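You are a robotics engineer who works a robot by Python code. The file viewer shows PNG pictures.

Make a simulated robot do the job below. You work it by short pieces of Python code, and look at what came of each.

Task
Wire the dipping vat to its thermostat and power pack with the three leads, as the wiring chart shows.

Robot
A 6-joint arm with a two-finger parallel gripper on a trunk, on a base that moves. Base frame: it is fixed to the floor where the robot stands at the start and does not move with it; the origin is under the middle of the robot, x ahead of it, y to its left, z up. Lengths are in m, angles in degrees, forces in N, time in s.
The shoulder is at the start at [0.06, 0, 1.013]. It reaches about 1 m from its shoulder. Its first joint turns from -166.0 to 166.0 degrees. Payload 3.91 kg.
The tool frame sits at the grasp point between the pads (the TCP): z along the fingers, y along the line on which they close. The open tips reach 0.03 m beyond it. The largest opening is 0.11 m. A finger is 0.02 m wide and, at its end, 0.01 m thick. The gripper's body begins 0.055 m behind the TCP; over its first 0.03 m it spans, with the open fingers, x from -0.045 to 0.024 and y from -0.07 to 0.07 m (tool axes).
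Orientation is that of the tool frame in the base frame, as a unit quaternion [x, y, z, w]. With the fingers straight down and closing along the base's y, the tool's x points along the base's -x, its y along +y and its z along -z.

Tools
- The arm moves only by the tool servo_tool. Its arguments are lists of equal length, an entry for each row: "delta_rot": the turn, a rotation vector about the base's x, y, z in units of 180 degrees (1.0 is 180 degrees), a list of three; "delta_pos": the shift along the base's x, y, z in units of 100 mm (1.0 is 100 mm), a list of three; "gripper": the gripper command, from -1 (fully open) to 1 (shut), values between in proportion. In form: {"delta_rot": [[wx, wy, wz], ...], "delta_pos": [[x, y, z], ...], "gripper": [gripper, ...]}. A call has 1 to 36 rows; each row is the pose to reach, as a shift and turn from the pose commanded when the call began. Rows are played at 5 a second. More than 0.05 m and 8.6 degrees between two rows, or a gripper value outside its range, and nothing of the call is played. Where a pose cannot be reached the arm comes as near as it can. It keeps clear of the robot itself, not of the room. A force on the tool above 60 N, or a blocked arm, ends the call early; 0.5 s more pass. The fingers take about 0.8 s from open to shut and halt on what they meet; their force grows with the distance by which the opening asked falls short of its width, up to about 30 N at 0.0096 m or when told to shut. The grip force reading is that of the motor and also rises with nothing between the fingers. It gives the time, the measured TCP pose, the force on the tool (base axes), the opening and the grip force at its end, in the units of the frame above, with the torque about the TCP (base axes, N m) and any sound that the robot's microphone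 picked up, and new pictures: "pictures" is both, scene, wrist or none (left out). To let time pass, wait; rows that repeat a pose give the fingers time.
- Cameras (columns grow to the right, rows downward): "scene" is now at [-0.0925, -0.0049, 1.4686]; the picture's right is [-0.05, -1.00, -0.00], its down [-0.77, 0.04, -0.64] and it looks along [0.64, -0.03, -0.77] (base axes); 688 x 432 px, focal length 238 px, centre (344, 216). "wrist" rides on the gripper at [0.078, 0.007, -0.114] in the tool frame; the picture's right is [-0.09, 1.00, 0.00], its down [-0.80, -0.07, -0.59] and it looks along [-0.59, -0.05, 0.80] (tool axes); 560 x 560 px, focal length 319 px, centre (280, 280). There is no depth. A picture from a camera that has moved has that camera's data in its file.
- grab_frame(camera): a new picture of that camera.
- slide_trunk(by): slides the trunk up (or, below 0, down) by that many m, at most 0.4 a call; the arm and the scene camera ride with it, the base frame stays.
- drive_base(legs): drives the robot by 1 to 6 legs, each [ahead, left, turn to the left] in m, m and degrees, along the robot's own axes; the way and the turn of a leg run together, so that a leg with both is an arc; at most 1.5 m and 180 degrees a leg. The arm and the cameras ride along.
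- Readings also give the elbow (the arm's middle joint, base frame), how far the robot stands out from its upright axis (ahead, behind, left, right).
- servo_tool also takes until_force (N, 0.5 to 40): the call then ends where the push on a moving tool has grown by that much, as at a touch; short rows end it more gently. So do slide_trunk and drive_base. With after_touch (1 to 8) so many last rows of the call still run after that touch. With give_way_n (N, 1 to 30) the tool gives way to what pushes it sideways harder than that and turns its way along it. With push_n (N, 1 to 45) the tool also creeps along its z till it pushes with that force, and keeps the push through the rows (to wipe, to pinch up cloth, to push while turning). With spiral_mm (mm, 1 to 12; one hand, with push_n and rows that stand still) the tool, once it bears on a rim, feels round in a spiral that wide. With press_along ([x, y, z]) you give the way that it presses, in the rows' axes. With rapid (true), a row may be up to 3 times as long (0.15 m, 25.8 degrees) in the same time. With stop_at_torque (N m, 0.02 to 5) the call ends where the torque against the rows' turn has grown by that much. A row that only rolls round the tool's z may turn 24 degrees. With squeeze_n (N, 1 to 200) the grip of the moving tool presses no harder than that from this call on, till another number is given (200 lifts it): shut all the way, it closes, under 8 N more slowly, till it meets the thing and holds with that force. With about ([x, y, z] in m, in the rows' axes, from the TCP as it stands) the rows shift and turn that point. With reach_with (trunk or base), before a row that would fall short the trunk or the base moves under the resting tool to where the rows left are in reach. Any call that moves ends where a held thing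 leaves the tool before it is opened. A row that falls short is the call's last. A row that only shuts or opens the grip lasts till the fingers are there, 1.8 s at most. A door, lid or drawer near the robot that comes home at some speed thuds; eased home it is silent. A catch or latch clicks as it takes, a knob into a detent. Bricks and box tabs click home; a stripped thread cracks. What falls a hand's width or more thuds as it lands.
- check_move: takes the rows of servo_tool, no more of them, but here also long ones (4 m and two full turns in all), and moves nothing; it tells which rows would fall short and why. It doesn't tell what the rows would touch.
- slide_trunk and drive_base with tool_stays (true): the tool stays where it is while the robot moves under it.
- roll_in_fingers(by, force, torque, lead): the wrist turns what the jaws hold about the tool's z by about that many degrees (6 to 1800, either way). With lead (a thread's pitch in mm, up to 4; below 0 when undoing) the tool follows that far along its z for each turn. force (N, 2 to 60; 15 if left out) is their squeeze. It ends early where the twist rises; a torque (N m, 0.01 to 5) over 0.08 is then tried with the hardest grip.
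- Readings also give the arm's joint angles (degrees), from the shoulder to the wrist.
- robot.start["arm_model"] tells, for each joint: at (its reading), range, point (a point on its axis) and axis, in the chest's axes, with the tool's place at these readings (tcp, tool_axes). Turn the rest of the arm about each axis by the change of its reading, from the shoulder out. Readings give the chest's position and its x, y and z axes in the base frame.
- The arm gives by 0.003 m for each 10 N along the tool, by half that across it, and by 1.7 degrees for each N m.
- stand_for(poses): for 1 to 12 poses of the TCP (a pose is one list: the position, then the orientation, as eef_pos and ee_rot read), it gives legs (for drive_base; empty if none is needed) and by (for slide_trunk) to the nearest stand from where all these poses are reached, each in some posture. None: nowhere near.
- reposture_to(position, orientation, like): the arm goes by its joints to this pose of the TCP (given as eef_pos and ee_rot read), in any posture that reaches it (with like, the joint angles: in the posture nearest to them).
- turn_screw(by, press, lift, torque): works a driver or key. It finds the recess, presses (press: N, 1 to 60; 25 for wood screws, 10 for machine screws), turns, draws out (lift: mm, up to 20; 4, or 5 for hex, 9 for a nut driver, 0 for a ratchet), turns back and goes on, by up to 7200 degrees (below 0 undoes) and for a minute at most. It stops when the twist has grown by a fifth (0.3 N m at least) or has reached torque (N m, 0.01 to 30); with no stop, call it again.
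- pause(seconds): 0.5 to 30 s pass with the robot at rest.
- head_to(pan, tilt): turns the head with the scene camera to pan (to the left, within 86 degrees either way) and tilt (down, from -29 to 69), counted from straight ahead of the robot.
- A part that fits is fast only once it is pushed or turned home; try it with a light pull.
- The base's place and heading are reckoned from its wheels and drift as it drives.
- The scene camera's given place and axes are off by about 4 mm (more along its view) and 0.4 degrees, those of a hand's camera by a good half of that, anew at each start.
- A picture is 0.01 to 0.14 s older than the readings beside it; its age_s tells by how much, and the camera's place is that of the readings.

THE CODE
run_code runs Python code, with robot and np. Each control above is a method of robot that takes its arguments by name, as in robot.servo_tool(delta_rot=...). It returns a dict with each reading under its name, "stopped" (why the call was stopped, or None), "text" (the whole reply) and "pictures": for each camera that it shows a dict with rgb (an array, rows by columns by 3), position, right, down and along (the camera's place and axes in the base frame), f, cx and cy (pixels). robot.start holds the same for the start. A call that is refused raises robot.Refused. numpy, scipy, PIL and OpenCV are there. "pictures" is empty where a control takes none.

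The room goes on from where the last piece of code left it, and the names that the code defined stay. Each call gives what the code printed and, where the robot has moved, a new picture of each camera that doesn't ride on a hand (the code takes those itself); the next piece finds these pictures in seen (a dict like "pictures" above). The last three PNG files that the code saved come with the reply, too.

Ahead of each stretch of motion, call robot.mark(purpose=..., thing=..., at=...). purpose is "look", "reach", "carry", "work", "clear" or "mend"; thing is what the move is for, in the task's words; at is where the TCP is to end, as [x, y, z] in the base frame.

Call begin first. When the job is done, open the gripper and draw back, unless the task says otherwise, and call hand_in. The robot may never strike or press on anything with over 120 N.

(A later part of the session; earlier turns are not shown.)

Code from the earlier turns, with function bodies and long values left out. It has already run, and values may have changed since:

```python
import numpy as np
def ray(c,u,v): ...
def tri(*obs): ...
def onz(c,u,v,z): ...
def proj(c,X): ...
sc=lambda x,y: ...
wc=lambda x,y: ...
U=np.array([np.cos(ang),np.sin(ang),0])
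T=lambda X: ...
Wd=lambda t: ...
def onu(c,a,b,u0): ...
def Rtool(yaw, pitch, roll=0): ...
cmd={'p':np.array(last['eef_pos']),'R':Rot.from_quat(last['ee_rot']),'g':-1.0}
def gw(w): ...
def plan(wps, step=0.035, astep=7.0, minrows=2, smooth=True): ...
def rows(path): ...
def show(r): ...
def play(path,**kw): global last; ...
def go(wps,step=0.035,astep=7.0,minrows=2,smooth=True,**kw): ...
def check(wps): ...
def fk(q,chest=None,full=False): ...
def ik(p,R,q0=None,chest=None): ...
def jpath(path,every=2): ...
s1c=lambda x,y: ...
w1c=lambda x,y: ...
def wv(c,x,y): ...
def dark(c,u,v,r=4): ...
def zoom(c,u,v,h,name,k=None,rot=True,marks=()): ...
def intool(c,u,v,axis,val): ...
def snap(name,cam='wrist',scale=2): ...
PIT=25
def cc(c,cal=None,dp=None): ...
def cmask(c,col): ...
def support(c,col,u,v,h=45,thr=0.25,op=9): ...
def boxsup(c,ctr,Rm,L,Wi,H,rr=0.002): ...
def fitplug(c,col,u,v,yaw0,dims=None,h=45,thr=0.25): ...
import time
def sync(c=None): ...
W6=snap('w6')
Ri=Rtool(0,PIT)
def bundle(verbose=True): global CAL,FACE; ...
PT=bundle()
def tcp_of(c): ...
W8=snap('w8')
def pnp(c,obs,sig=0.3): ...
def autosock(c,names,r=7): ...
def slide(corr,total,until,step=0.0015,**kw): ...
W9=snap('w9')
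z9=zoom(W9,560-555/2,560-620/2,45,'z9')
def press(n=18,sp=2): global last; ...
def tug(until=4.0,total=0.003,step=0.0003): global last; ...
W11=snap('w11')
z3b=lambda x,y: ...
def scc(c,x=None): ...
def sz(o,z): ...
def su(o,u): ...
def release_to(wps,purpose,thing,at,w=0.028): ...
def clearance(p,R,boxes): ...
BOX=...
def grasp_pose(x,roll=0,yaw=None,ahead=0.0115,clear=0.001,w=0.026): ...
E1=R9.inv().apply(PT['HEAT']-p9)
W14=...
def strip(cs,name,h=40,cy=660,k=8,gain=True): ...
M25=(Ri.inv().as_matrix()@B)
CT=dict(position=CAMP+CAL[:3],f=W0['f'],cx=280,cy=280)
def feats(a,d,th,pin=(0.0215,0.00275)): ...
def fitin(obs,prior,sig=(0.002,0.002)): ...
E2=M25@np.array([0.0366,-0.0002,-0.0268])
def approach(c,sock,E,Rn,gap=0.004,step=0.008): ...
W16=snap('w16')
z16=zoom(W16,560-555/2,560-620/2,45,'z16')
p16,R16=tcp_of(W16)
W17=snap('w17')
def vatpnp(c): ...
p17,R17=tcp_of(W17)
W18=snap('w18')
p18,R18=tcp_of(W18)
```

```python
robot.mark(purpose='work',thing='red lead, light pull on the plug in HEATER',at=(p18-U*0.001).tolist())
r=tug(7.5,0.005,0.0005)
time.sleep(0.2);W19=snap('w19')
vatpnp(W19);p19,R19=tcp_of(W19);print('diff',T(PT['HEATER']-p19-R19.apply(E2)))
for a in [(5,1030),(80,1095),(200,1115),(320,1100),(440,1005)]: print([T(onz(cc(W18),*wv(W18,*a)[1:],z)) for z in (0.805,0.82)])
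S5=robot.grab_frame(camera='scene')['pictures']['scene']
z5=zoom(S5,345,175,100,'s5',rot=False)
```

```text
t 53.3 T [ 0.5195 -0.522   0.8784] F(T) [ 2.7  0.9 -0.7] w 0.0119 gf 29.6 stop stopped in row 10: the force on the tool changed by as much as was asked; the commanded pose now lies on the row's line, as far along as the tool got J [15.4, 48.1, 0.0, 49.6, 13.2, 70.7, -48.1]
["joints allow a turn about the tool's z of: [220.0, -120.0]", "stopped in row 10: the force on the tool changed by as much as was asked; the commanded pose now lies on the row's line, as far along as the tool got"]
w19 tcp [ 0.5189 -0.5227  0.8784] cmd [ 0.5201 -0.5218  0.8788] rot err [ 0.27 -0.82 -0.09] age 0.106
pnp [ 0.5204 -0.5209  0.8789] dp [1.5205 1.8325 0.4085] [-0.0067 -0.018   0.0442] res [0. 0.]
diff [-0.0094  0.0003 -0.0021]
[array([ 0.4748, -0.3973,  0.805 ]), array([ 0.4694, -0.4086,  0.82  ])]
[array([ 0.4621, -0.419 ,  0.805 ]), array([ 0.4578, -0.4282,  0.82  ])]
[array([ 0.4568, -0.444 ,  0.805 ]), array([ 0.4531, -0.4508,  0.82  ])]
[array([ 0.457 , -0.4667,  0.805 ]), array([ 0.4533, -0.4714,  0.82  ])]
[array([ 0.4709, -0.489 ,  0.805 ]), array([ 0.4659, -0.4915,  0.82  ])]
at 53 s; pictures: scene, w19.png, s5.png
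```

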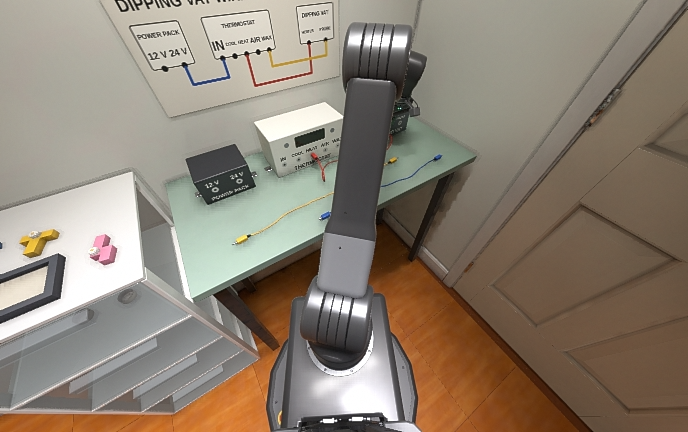

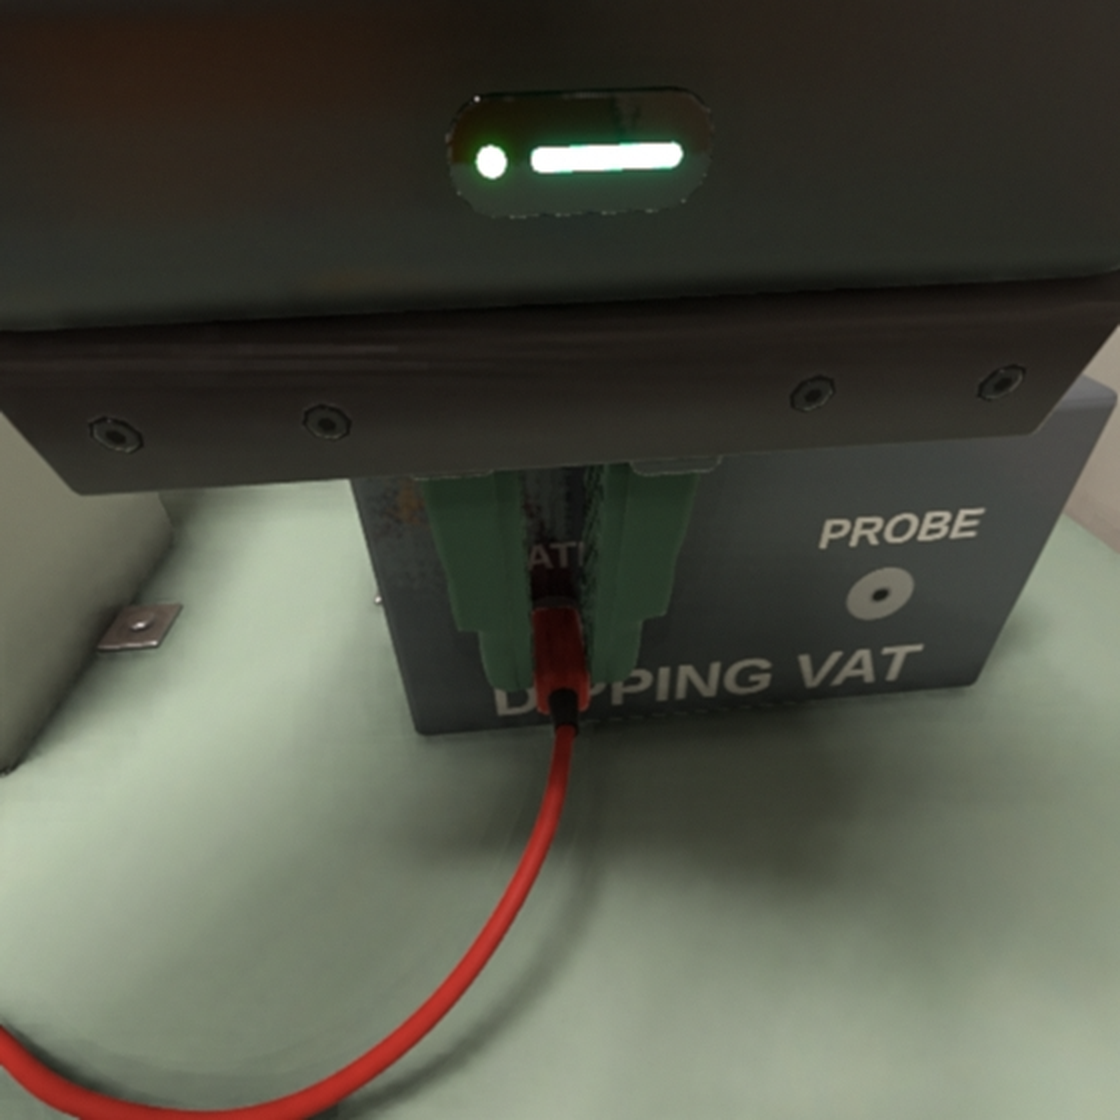

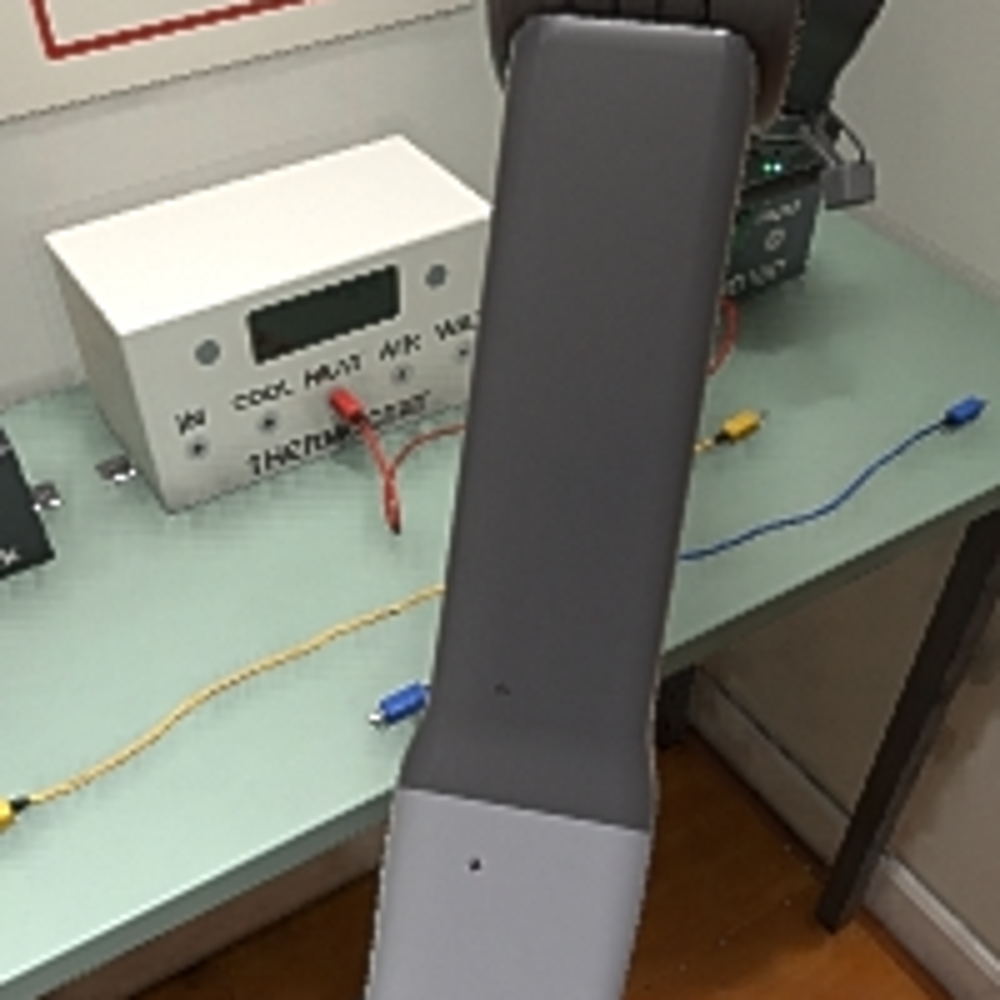

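```python
cmd.update(p=p19+Wd([-0.0015,-0.001,0.0]),R=Rtool(0,17))
Rg=Rtool(-84,PIT)
release_to([(Wd([0.44,-0.485,0.91]),Rtool(-50,PIT),gw(0.028)),(Wd([0.409,-0.452,0.872]),Rg,gw(0.028))],'reach',('red lead, plug in HEATER','yellow lead, right plug'),Wd([0.409,-0.459,0.834]))
time.sleep(0.3);W20=snap('w20')
DY=(0.026,0.012,0.012)
x=fitplug(W20,'yellow',*proj(cc(W20),Wd([0.410,-0.471,0.812])),-84,dims=DY)
```

```text
every row is in reach 17
1 [ 0.519 -0.522  0.879] [ 15.  48.   0.  50.  13.  70. -48.] 0.0
5 [ 0.486 -0.513  0.913] [ 16.  41.   0.  58.  11.  66. -37.] 0.0
9 [ 0.455 -0.494  0.911] [14. 34.  0. 72.  2. 51. -7.] 0.0
13 [ 0.428 -0.472  0.895] [ 11.  31.   0.  83. -14.  44.  31.] 0.0
17 [ 0.409 -0.452  0.872] [  8.  31.   0.  89. -26.  45.  63.] 0.0
t 54.7 T [ 0.5197 -0.5217  0.8786] F(T) [-0.1 -0.  -0.7] w 0.0279 gf 0.2 stop None J [15.2, 48.0, 0.0, 49.7, 12.6, 70.5, -47.9]
['mean force: [0.59, 1.03, -0.02]', "joints allow a turn about the tool's z of: [220.0, -120.0]"]
t 58.3 T [ 0.4085 -0.4508  0.8725] F(T) [0.1 0.8 0. ] w 0.0279 gf 0.1 stop None J [7.6, 30.9, 0.0, 89.3, -25.7, 45.0, 63.1]
["joints allow a turn about the tool's z of: [110.0, -230.0]"]
w20 tcp [ 0.4091 -0.4516  0.8732] cmd [ 0.409 -0.452  0.872] rot err [ 0.05 -0.09 -0.22] age 0.129
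yellow [  0.4095  -0.4687 -85.9584] rms 0.46
at 58 s; pictures: scene, w20.png
```

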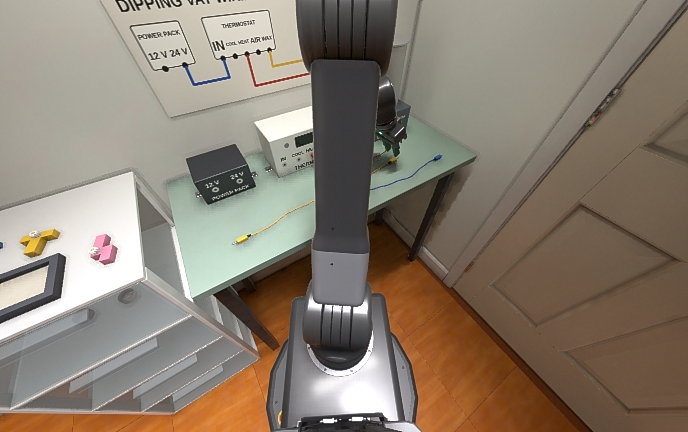

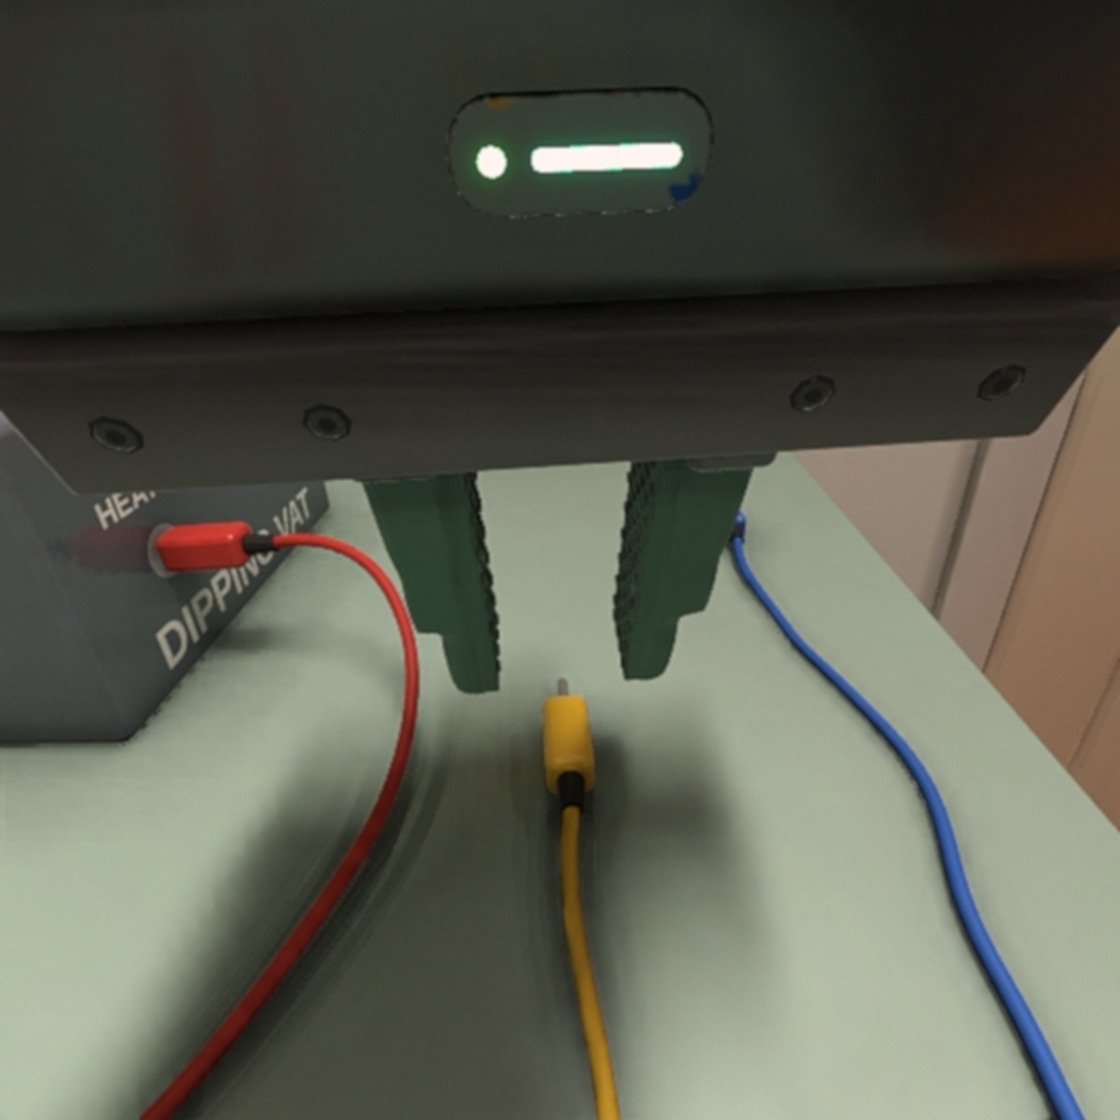

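```python
def grasp(x,thing,w=0.028,ahead=0.0115,z=0.8340):
    p,Rg=grasp_pose(x,0,None,ahead=ahead);p[2]=z
    print('grasp',T(p),clearance(p,Rg,BOX))
    robot.mark(purpose='reach',thing=thing,at=p.tolist())
    path=plan([(p+[0,0,0.016],Rg,gw(w)),(p,Rg,gw(w))],step=0.005,smooth=False)
    r=play(path,until_force=4)
    if r['stopped']:
        cmd.update(R=Rg);print('touched')
        if r['eef_pos'][2]>z+0.002: return r
    return play([(cmd['p'],Rg,1.0)])
x[1]=-0.4693
grasp(x,'yellow lead, right plug')
time.sleep(0.2);W21=snap('w21');st=strip([W6,W21],'st',h=45,k=10)
```

```text
grasp [ 0.4087 -0.4578  0.834 ] [0.3796 0.089  0.0755]
t 60.2 T [ 0.41   -0.4578  0.8336] F(T) [-0.4  0.5 -1.2] w 0.0279 gf 0.1 stop None J [8.1, 34.6, 0.0, 91.1, -28.7, 40.4, 68.0]
["joints allow a turn about the tool's z of: [100.0, -240.0]"]
t 61.0 T [ 0.4098 -0.458   0.834 ] F(T) [-0.6  0.4  0.4] w 0.012 gf 30.2 stop None J [8.2, 34.6, 0.0, 91.0, -28.6, 40.5, 67.9]
['mean force: [-0.1, -0.12, -0.04]', "joints allow a turn about the tool's z of: [100.0, -240.0]"]
w21 tcp [ 0.4105 -0.4581  0.8353] cmd [ 0.4087 -0.4578  0.834 ] rot err [ 0.04 -0.22  0.26] age 0.103
at 61 s; pictures: scene, w21.png, st.png
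```

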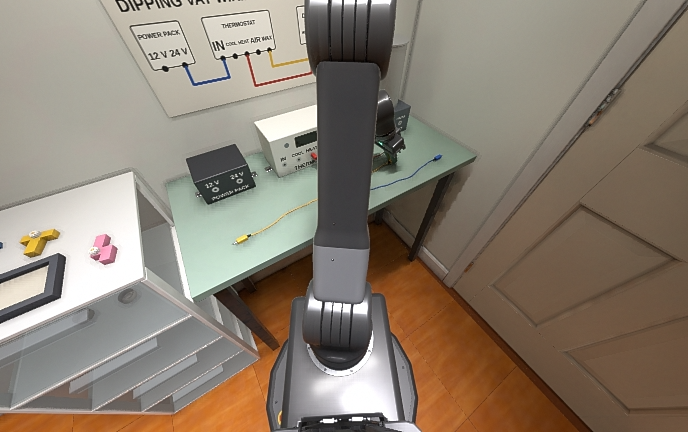

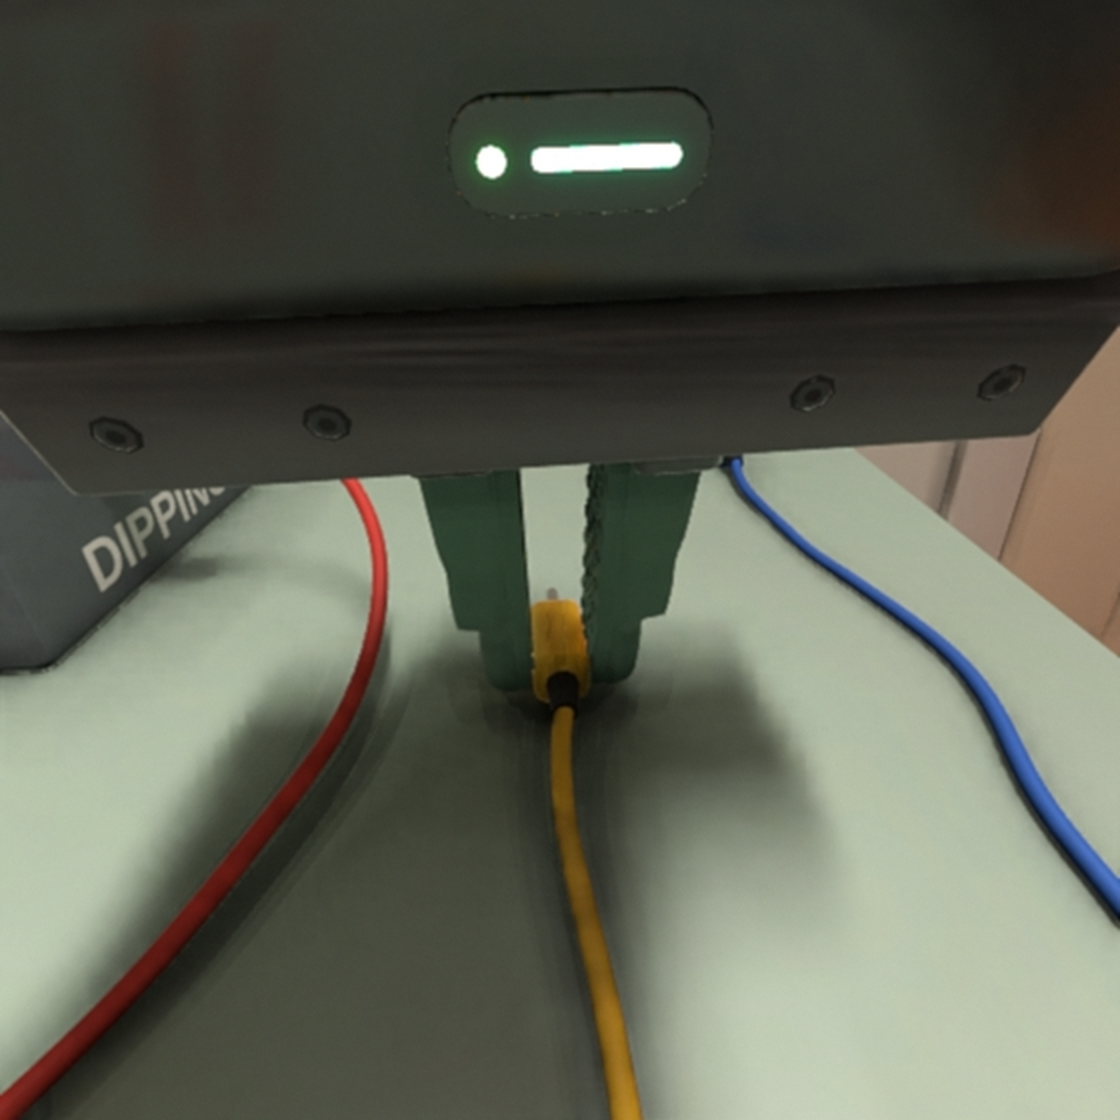

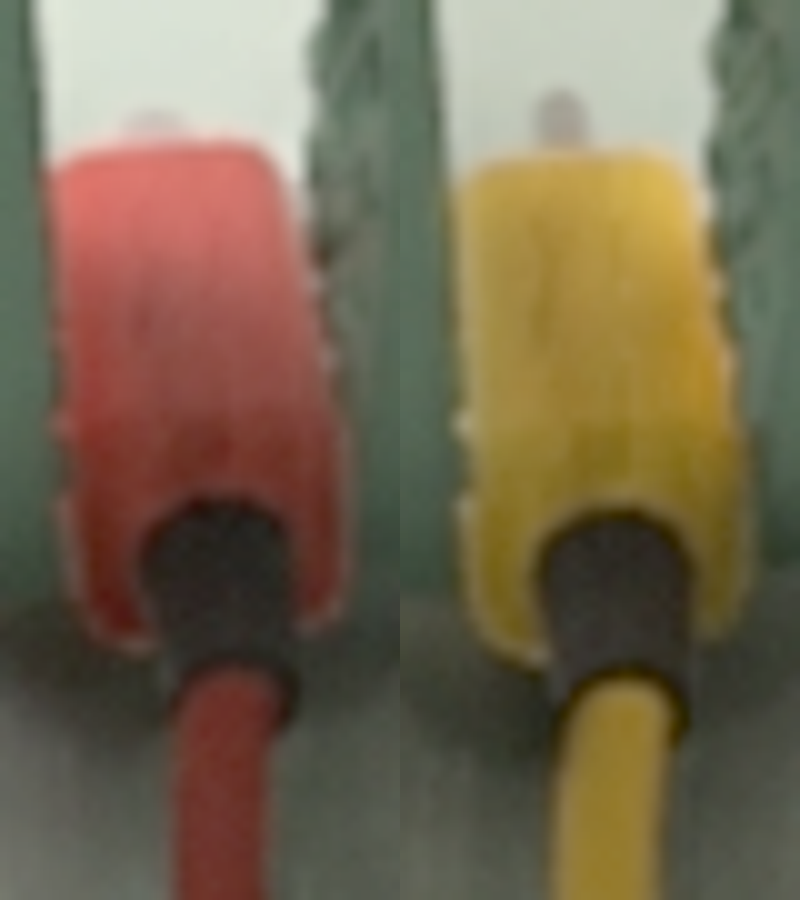

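```python
pre=Wd([0.483,-0.6101,0.8451+0.0265])
path=plan([(cmd['p']+Wd([0,-0.008,0.03]),cmd['R'],1),(Wd([0.42,-0.56,0.88]),Rtool(-55,PIT),1),(Wd([0.455,-0.606,0.875]),Rtool(-10,PIT),1),(pre,Ri,1)],step=0.025,astep=7)
c=robot.check_move(**rows(path))['text'];print(c,len(path),np.min([clearance(a,b,BOX) for a,b,_ in path],0));jpath(path,5)
if c.startswith('every'):
    robot.mark(purpose='carry',thing='yellow lead, plug to vat PROBE',at=pre.tolist())
    play(path);time.sleep(0.3);W22=snap('w22');z22=zoom(W22,560-560/2,560-620/2,50,'z22');st=strip([W8,W21,W22],'st',h=45,k=10)
```

```text
every row is in reach 16 [0.3827 0.09   0.0593]
1 [ 0.409 -0.46   0.843] [  8.  34.   0.  90. -28.  42.  67.] 0.0
6 [ 0.418 -0.543  0.877] [17. 37.  0. 75. -8. 44. 18.] 0.0
11 [ 0.441 -0.588  0.877] [ 23.  44.   0.  59.  13.  55. -31.] 0.0
16 [ 0.483 -0.61   0.872] [ 25.  54.   0.  41.  21.  72. -58.] 0.0
t 64.6 T [ 0.4835 -0.6092  0.8712] F(T) [ 0.2  0.7 -0.3] w 0.012 gf 30.0 stop None J [24.6, 53.6, 0.0, 40.8, 21.5, 71.5, -58.4]
["joints allow a turn about the tool's z of: [230.0, -110.0]"]
w22 tcp [ 0.4831 -0.6085  0.8704] cmd [ 0.483  -0.6101  0.8716] rot err [ 0.17 -0.36 -0.05] age 0.125
at 65 s; pictures: scene, w22.png, z22.png, st.png
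```

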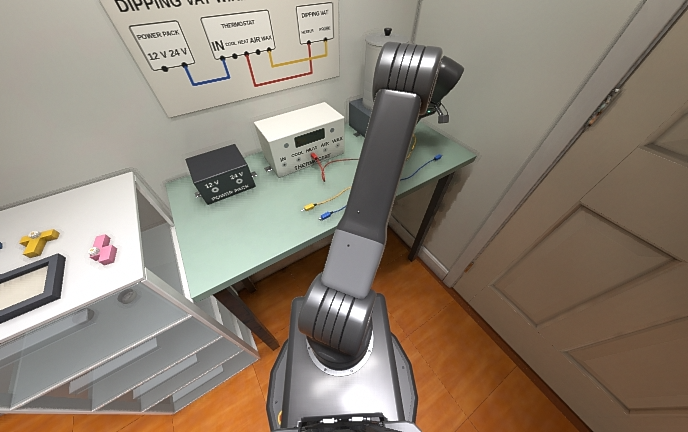

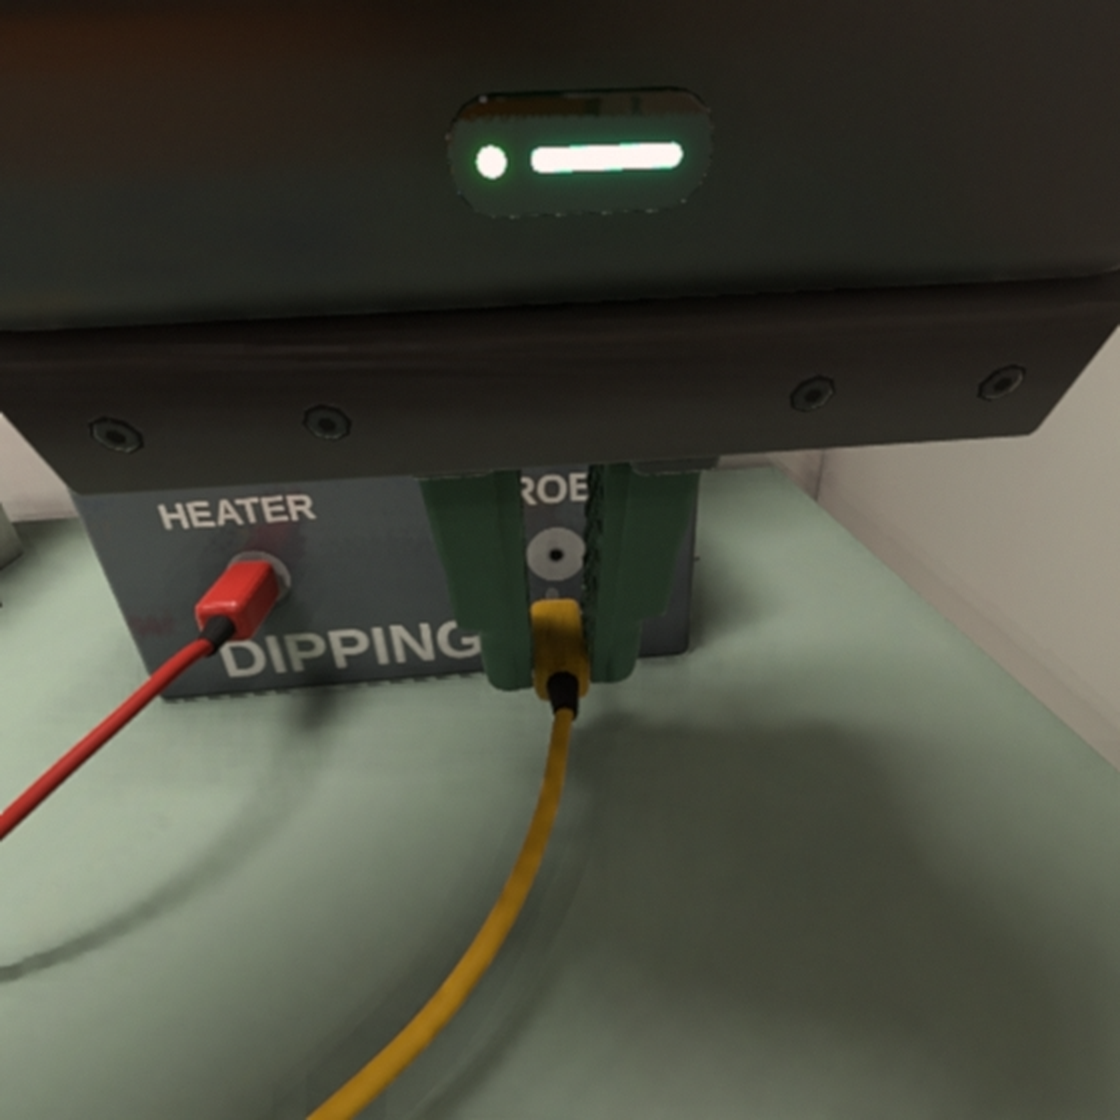

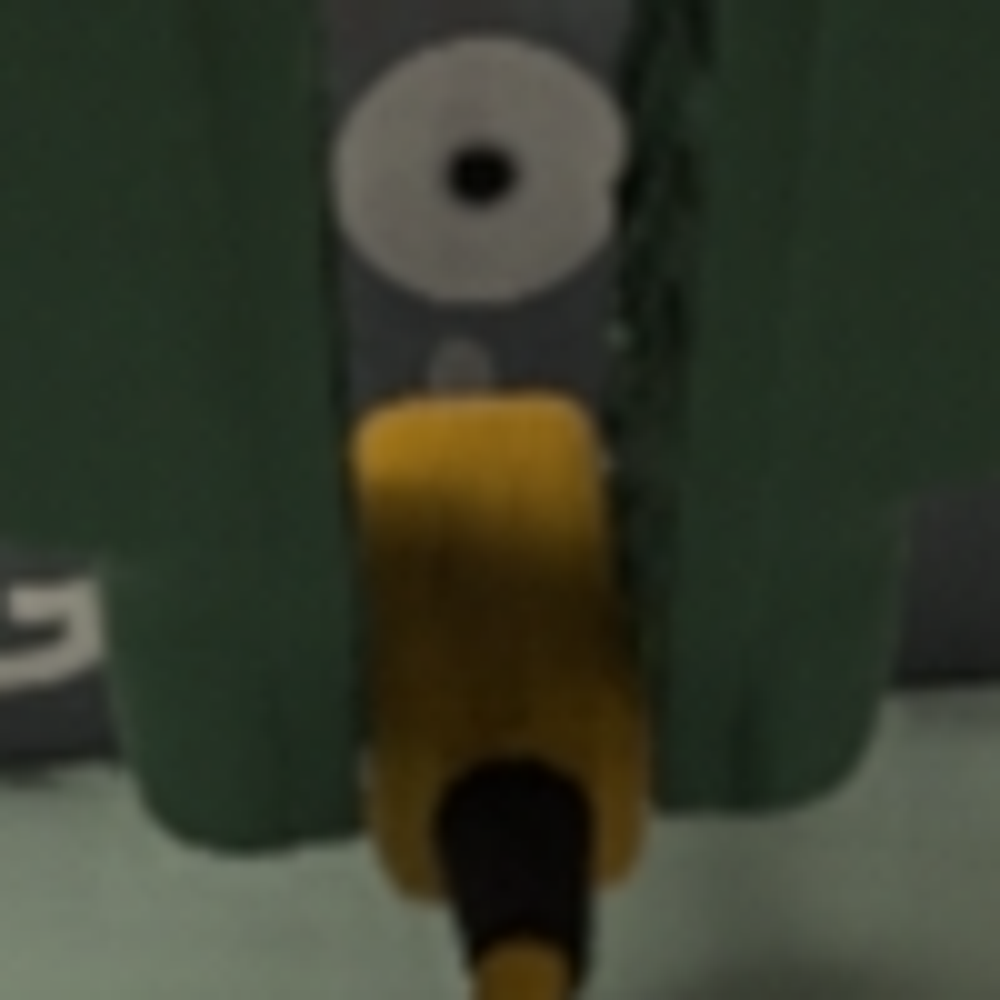

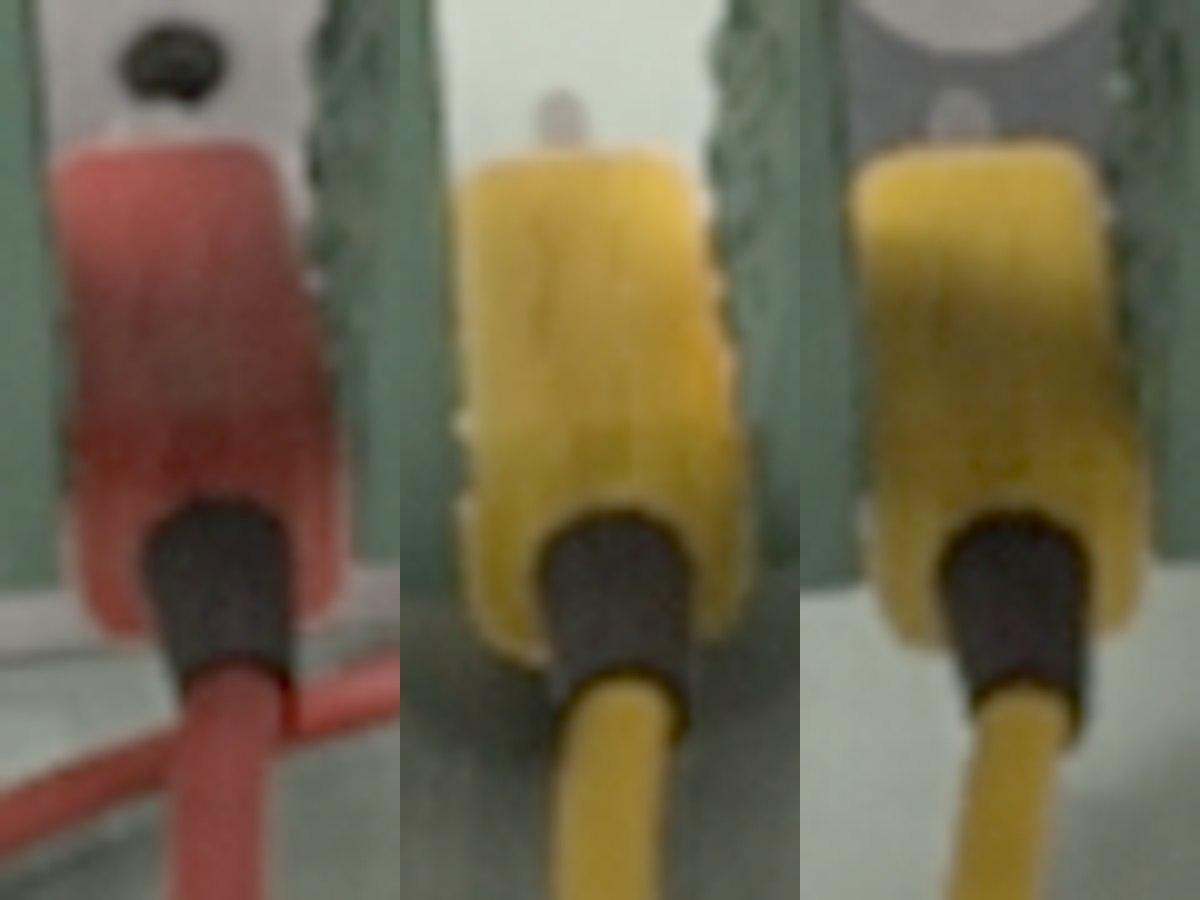

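```python
def pinpoint(sx,sy,down,ahead_add):
    u,v=st(sx,sy);o,d=ray(CT,u,v);o=M25.T@o;d=M25.T@d
    X=o+d*(-down-o[2])/d[2];X[0]+=ahead_add;print('E (ahead,left,up)',X);return M25@X
_=pinpoint(157,155,0.0263,0.0022)   # check on the first red plug
E3=pinpoint(162,118,0.0268,0.0014)
pnp(W22,[(PT['PROBE'],z22(481,174)[1:]),(PT['vfl'],wv(W22,163,700)[1:])])
robot.mark(purpose='work',thing='yellow lead, push plug into PROBE',at=(PT['PROBE']+U*0.014-Ri.apply(E3)).tolist())
approach(W22,'PROBE',E3,Ri,gap=0.0045)
time.sleep(0.3);W23=snap('w23');z23=zoom(W23,560-555/2,560-590/2,30,'z23')
```

```text
E (ahead,left,up) [ 0.0359  0.0002 -0.0263]
E (ahead,left,up) [ 0.0397 -0.0003 -0.0268]
pnp [ 0.4831 -0.6073  0.8719] dp [0.0626 1.1936 1.432 ] [ 0.526  -0.2362 -0.0104] res [-0.  -0.1  0.1  0.1]
move [ 0.0165 -0.0025  0.0001]
turn [-0.6976  0.5926  0.0607]
t 66.0 T [ 0.5015 -0.6115  0.8716] F(T) [0.2 0.1 0.1] w 0.012 gf 30.1 stop None J [23.6, 55.3, 0.0, 37.5, 21.1, 72.6, -56.6]
["joints allow a turn about the tool's z of: [230.0, -110.0]"]
w23 tcp [ 0.5029 -0.6117  0.872 ] cmd [ 0.4995 -0.6126  0.8717] rot err [ 0.18 -0.26 -0.18] age 0.12
at 66 s; pictures: scene, w23.png, z23.png
```

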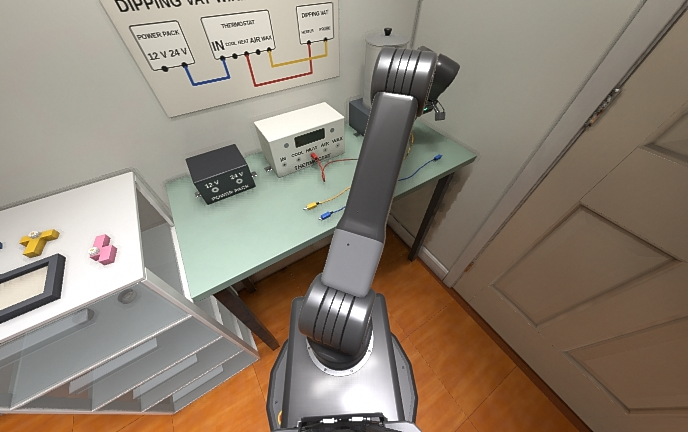

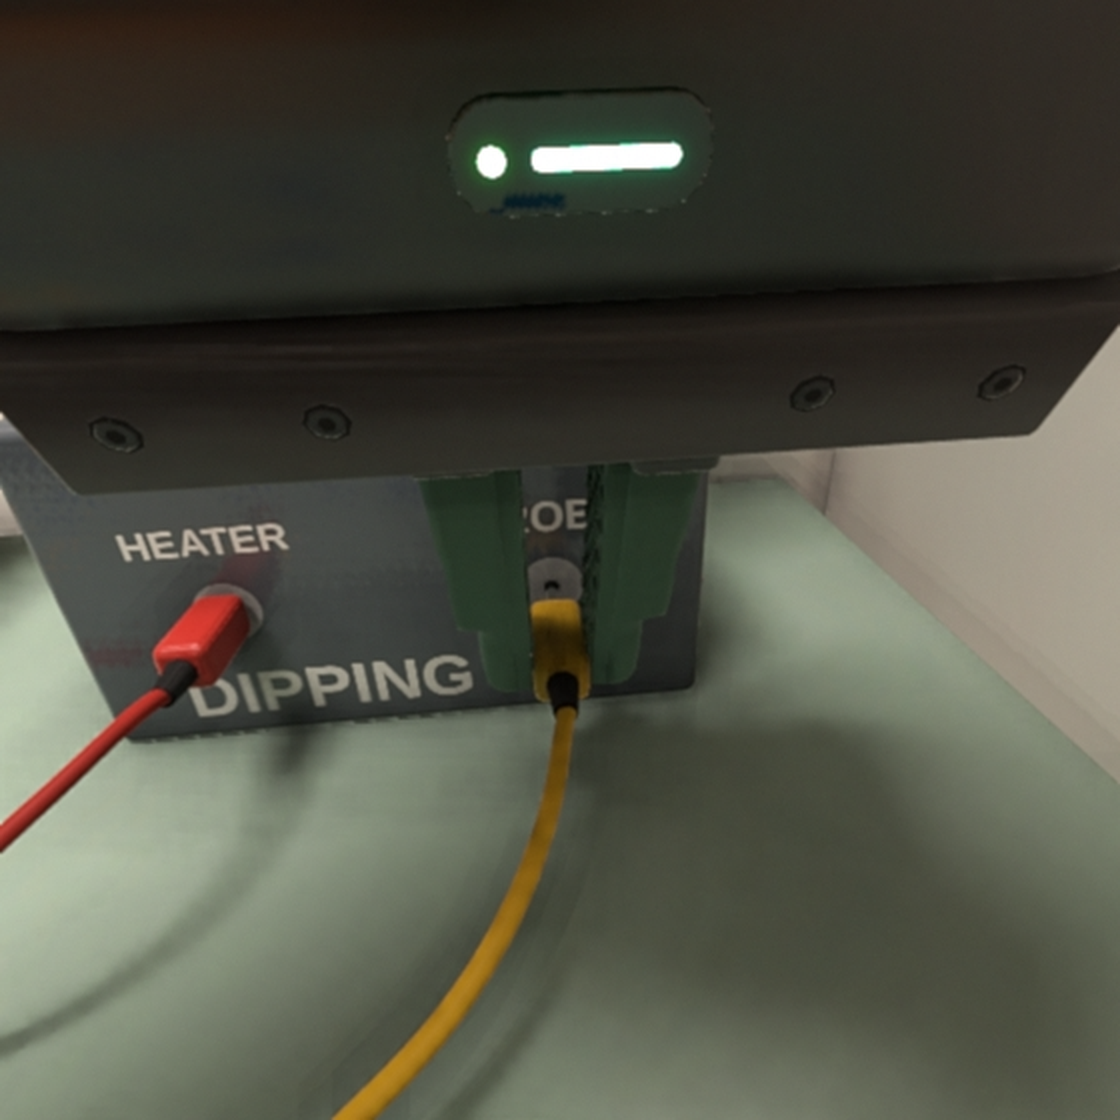

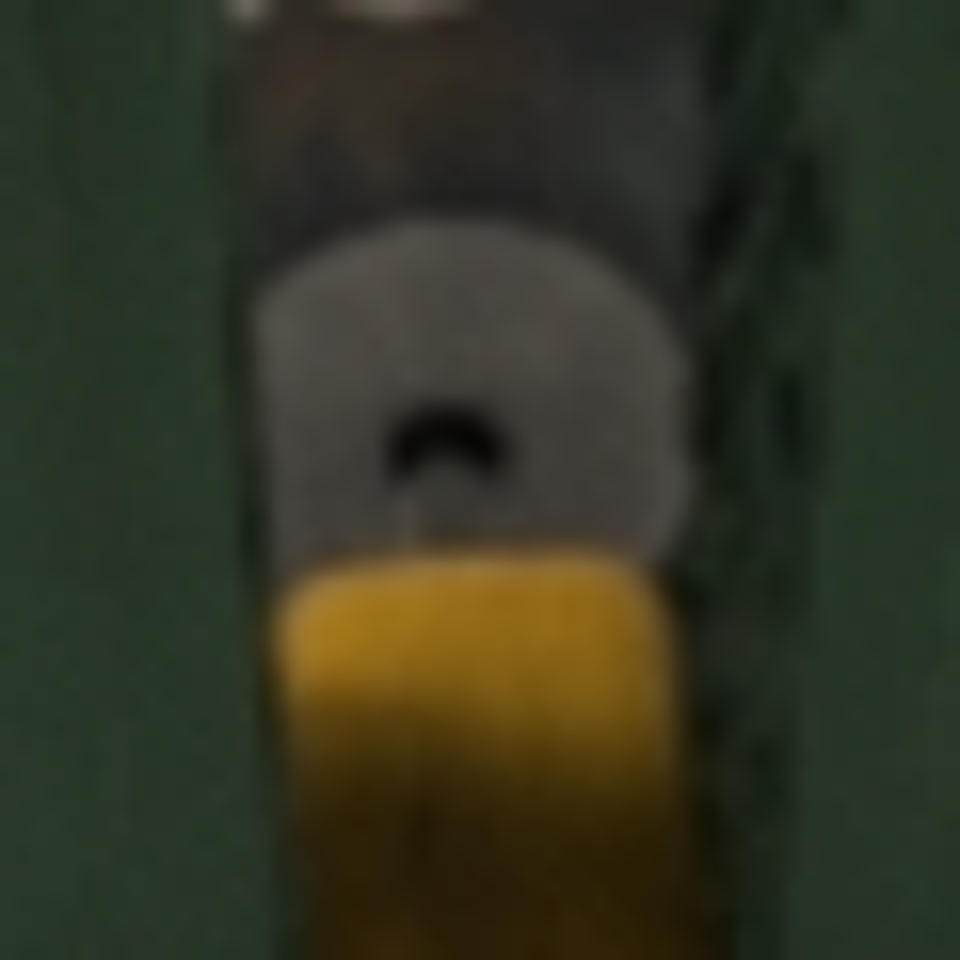

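```python
pnp(W23,[(PT['PROBE'],z23(447,456)[1:]),(PT['vfl'],wv(W23,131,742)[1:])])
p23,R23=tcp_of(W23);d=T(PT['PROBE']-p23-R23.apply(E3));print('diff',d)
r=slide((float(np.clip(d[1],-.001,.001))*0.7,float(np.clip(d[2],-.001,.001))*0.7),0.016,5)
time.sleep(0.3);W24=snap('w24');z24=zoom(W24,560-555/2,560-590/2,30,'z24')
print('moved',T(W24['tcp']-W23['tcp']))
```

```text
pnp [ 0.5002 -0.6099  0.8733] dp [-2.6921  1.7709  1.3069] [ 0.6959 -0.2806  0.0126] res [-0.1 -0.1  0.1  0.1]
diff [ 0.0037 -0.0002 -0.0017]
t 67.5 T [ 0.5042 -0.6127  0.873 ] F(T) [0.1 0.  2.7] w 0.012 gf 30.1 stop stopped in row 5: the force on the tool changed by as much as was asked; the commanded pose now lies on the row's line, as far along as the tool got J [23.5, 55.5, 0.0, 37.1, 21.3, 72.6, -56.6]
["joints allow a turn about the tool's z of: [220.0, -110.0]", "stopped in row 5: the force on the tool changed by as much as was asked; the commanded pose now lies on the row's line, as far along as the tool got"]
stopped in row 5: the force on the tool changed by as much as was asked; the commanded pose now lies on the row's line, as far along as the tool got torque [ 0.003  -0.1166 -0.01  ]
w24 tcp [ 0.5042 -0.6124  0.873 ] cmd [ 0.5042 -0.6127  0.873 ] rot err [-0.19 -0.01 -0.23] age 0.115
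moved [ 0.0014 -0.0007  0.001 ]
at 68 s; pictures: scene, w24.png, z24.png
```

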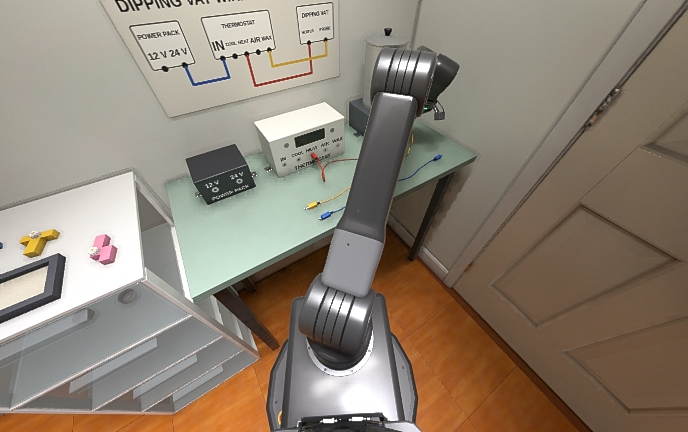

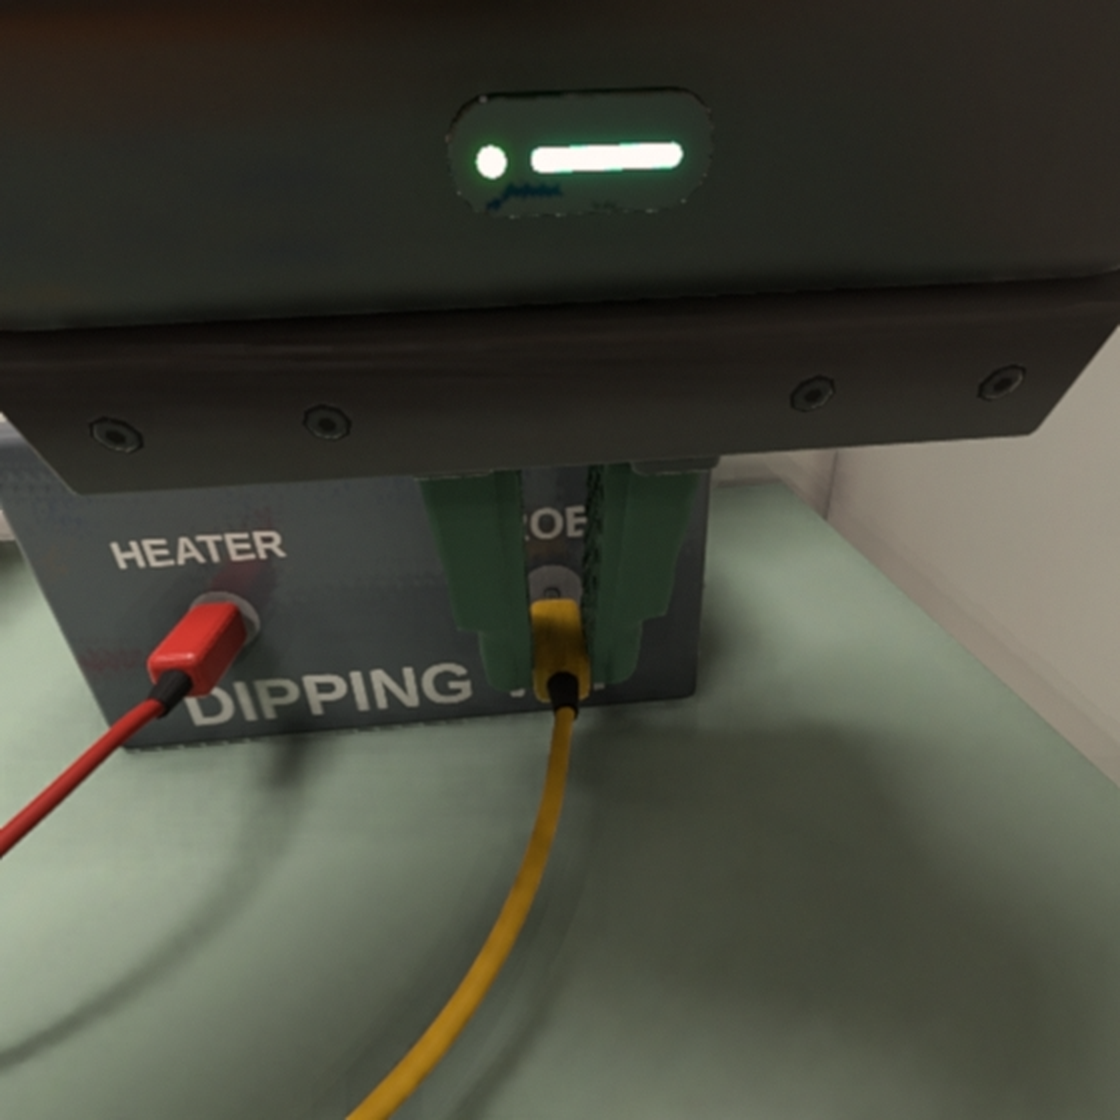

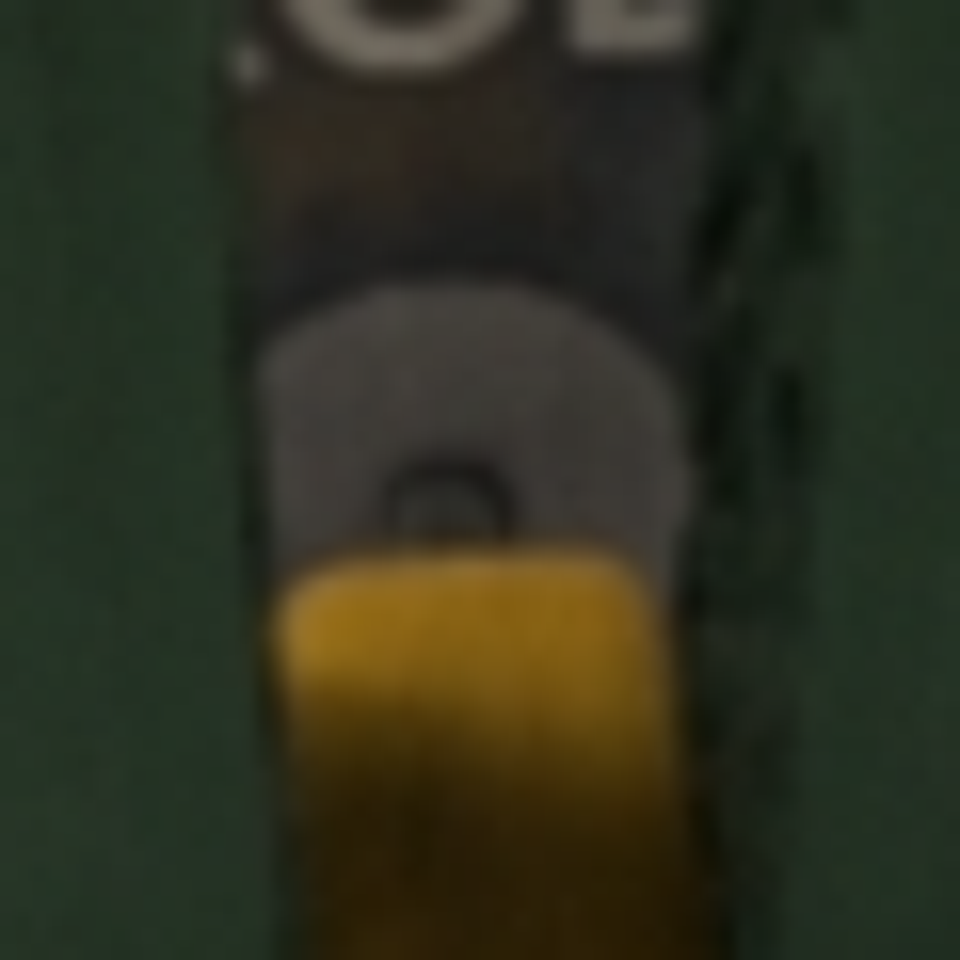

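```python
r=slide((0.0,0.0007),0.025,15,step=0.002)
time.sleep(0.3);W25=snap('w25');z25=zoom(W25,560-555/2,560-620/2,45,'z25')
print('moved',T(W25['tcp']-W24['tcp']))
st=strip([W11,W24,W25],'st',h=45,k=10)
```

```text
t 70.1 T [ 0.5148 -0.6132  0.8728] F(T) [-4.1  1.6  3.9] w 0.012 gf 29.2 stop stopped in row 10: the force on the tool changed by as much as was asked; the commanded pose now lies on the row's line, as far along as the tool got J [22.6, 57.2, 0.0, 33.7, 20.5, 74.9, -55.2]
["joints allow a turn about the tool's z of: [220.0, -110.0]", 'heard: snap', "stopped in row 10: the force on the tool changed by as much as was asked; the commanded pose now lies on the row's line, as far along as the tool got"]
stopped in row 10: the force on the tool changed by as much as was asked; the commanded pose now lies on the row's line, as far along as the tool got torque [ 0.0261 -0.0148  0.01  ]
w25 tcp [ 0.5171 -0.6116  0.8724] cmd [ 0.5148 -0.6132  0.8728] rot err [-0.01  0.02  0.03] age 0.13
moved [ 0.0128  0.0008 -0.0007]
at 70 s; pictures: scene, w25.png, z25.png, st.png
```

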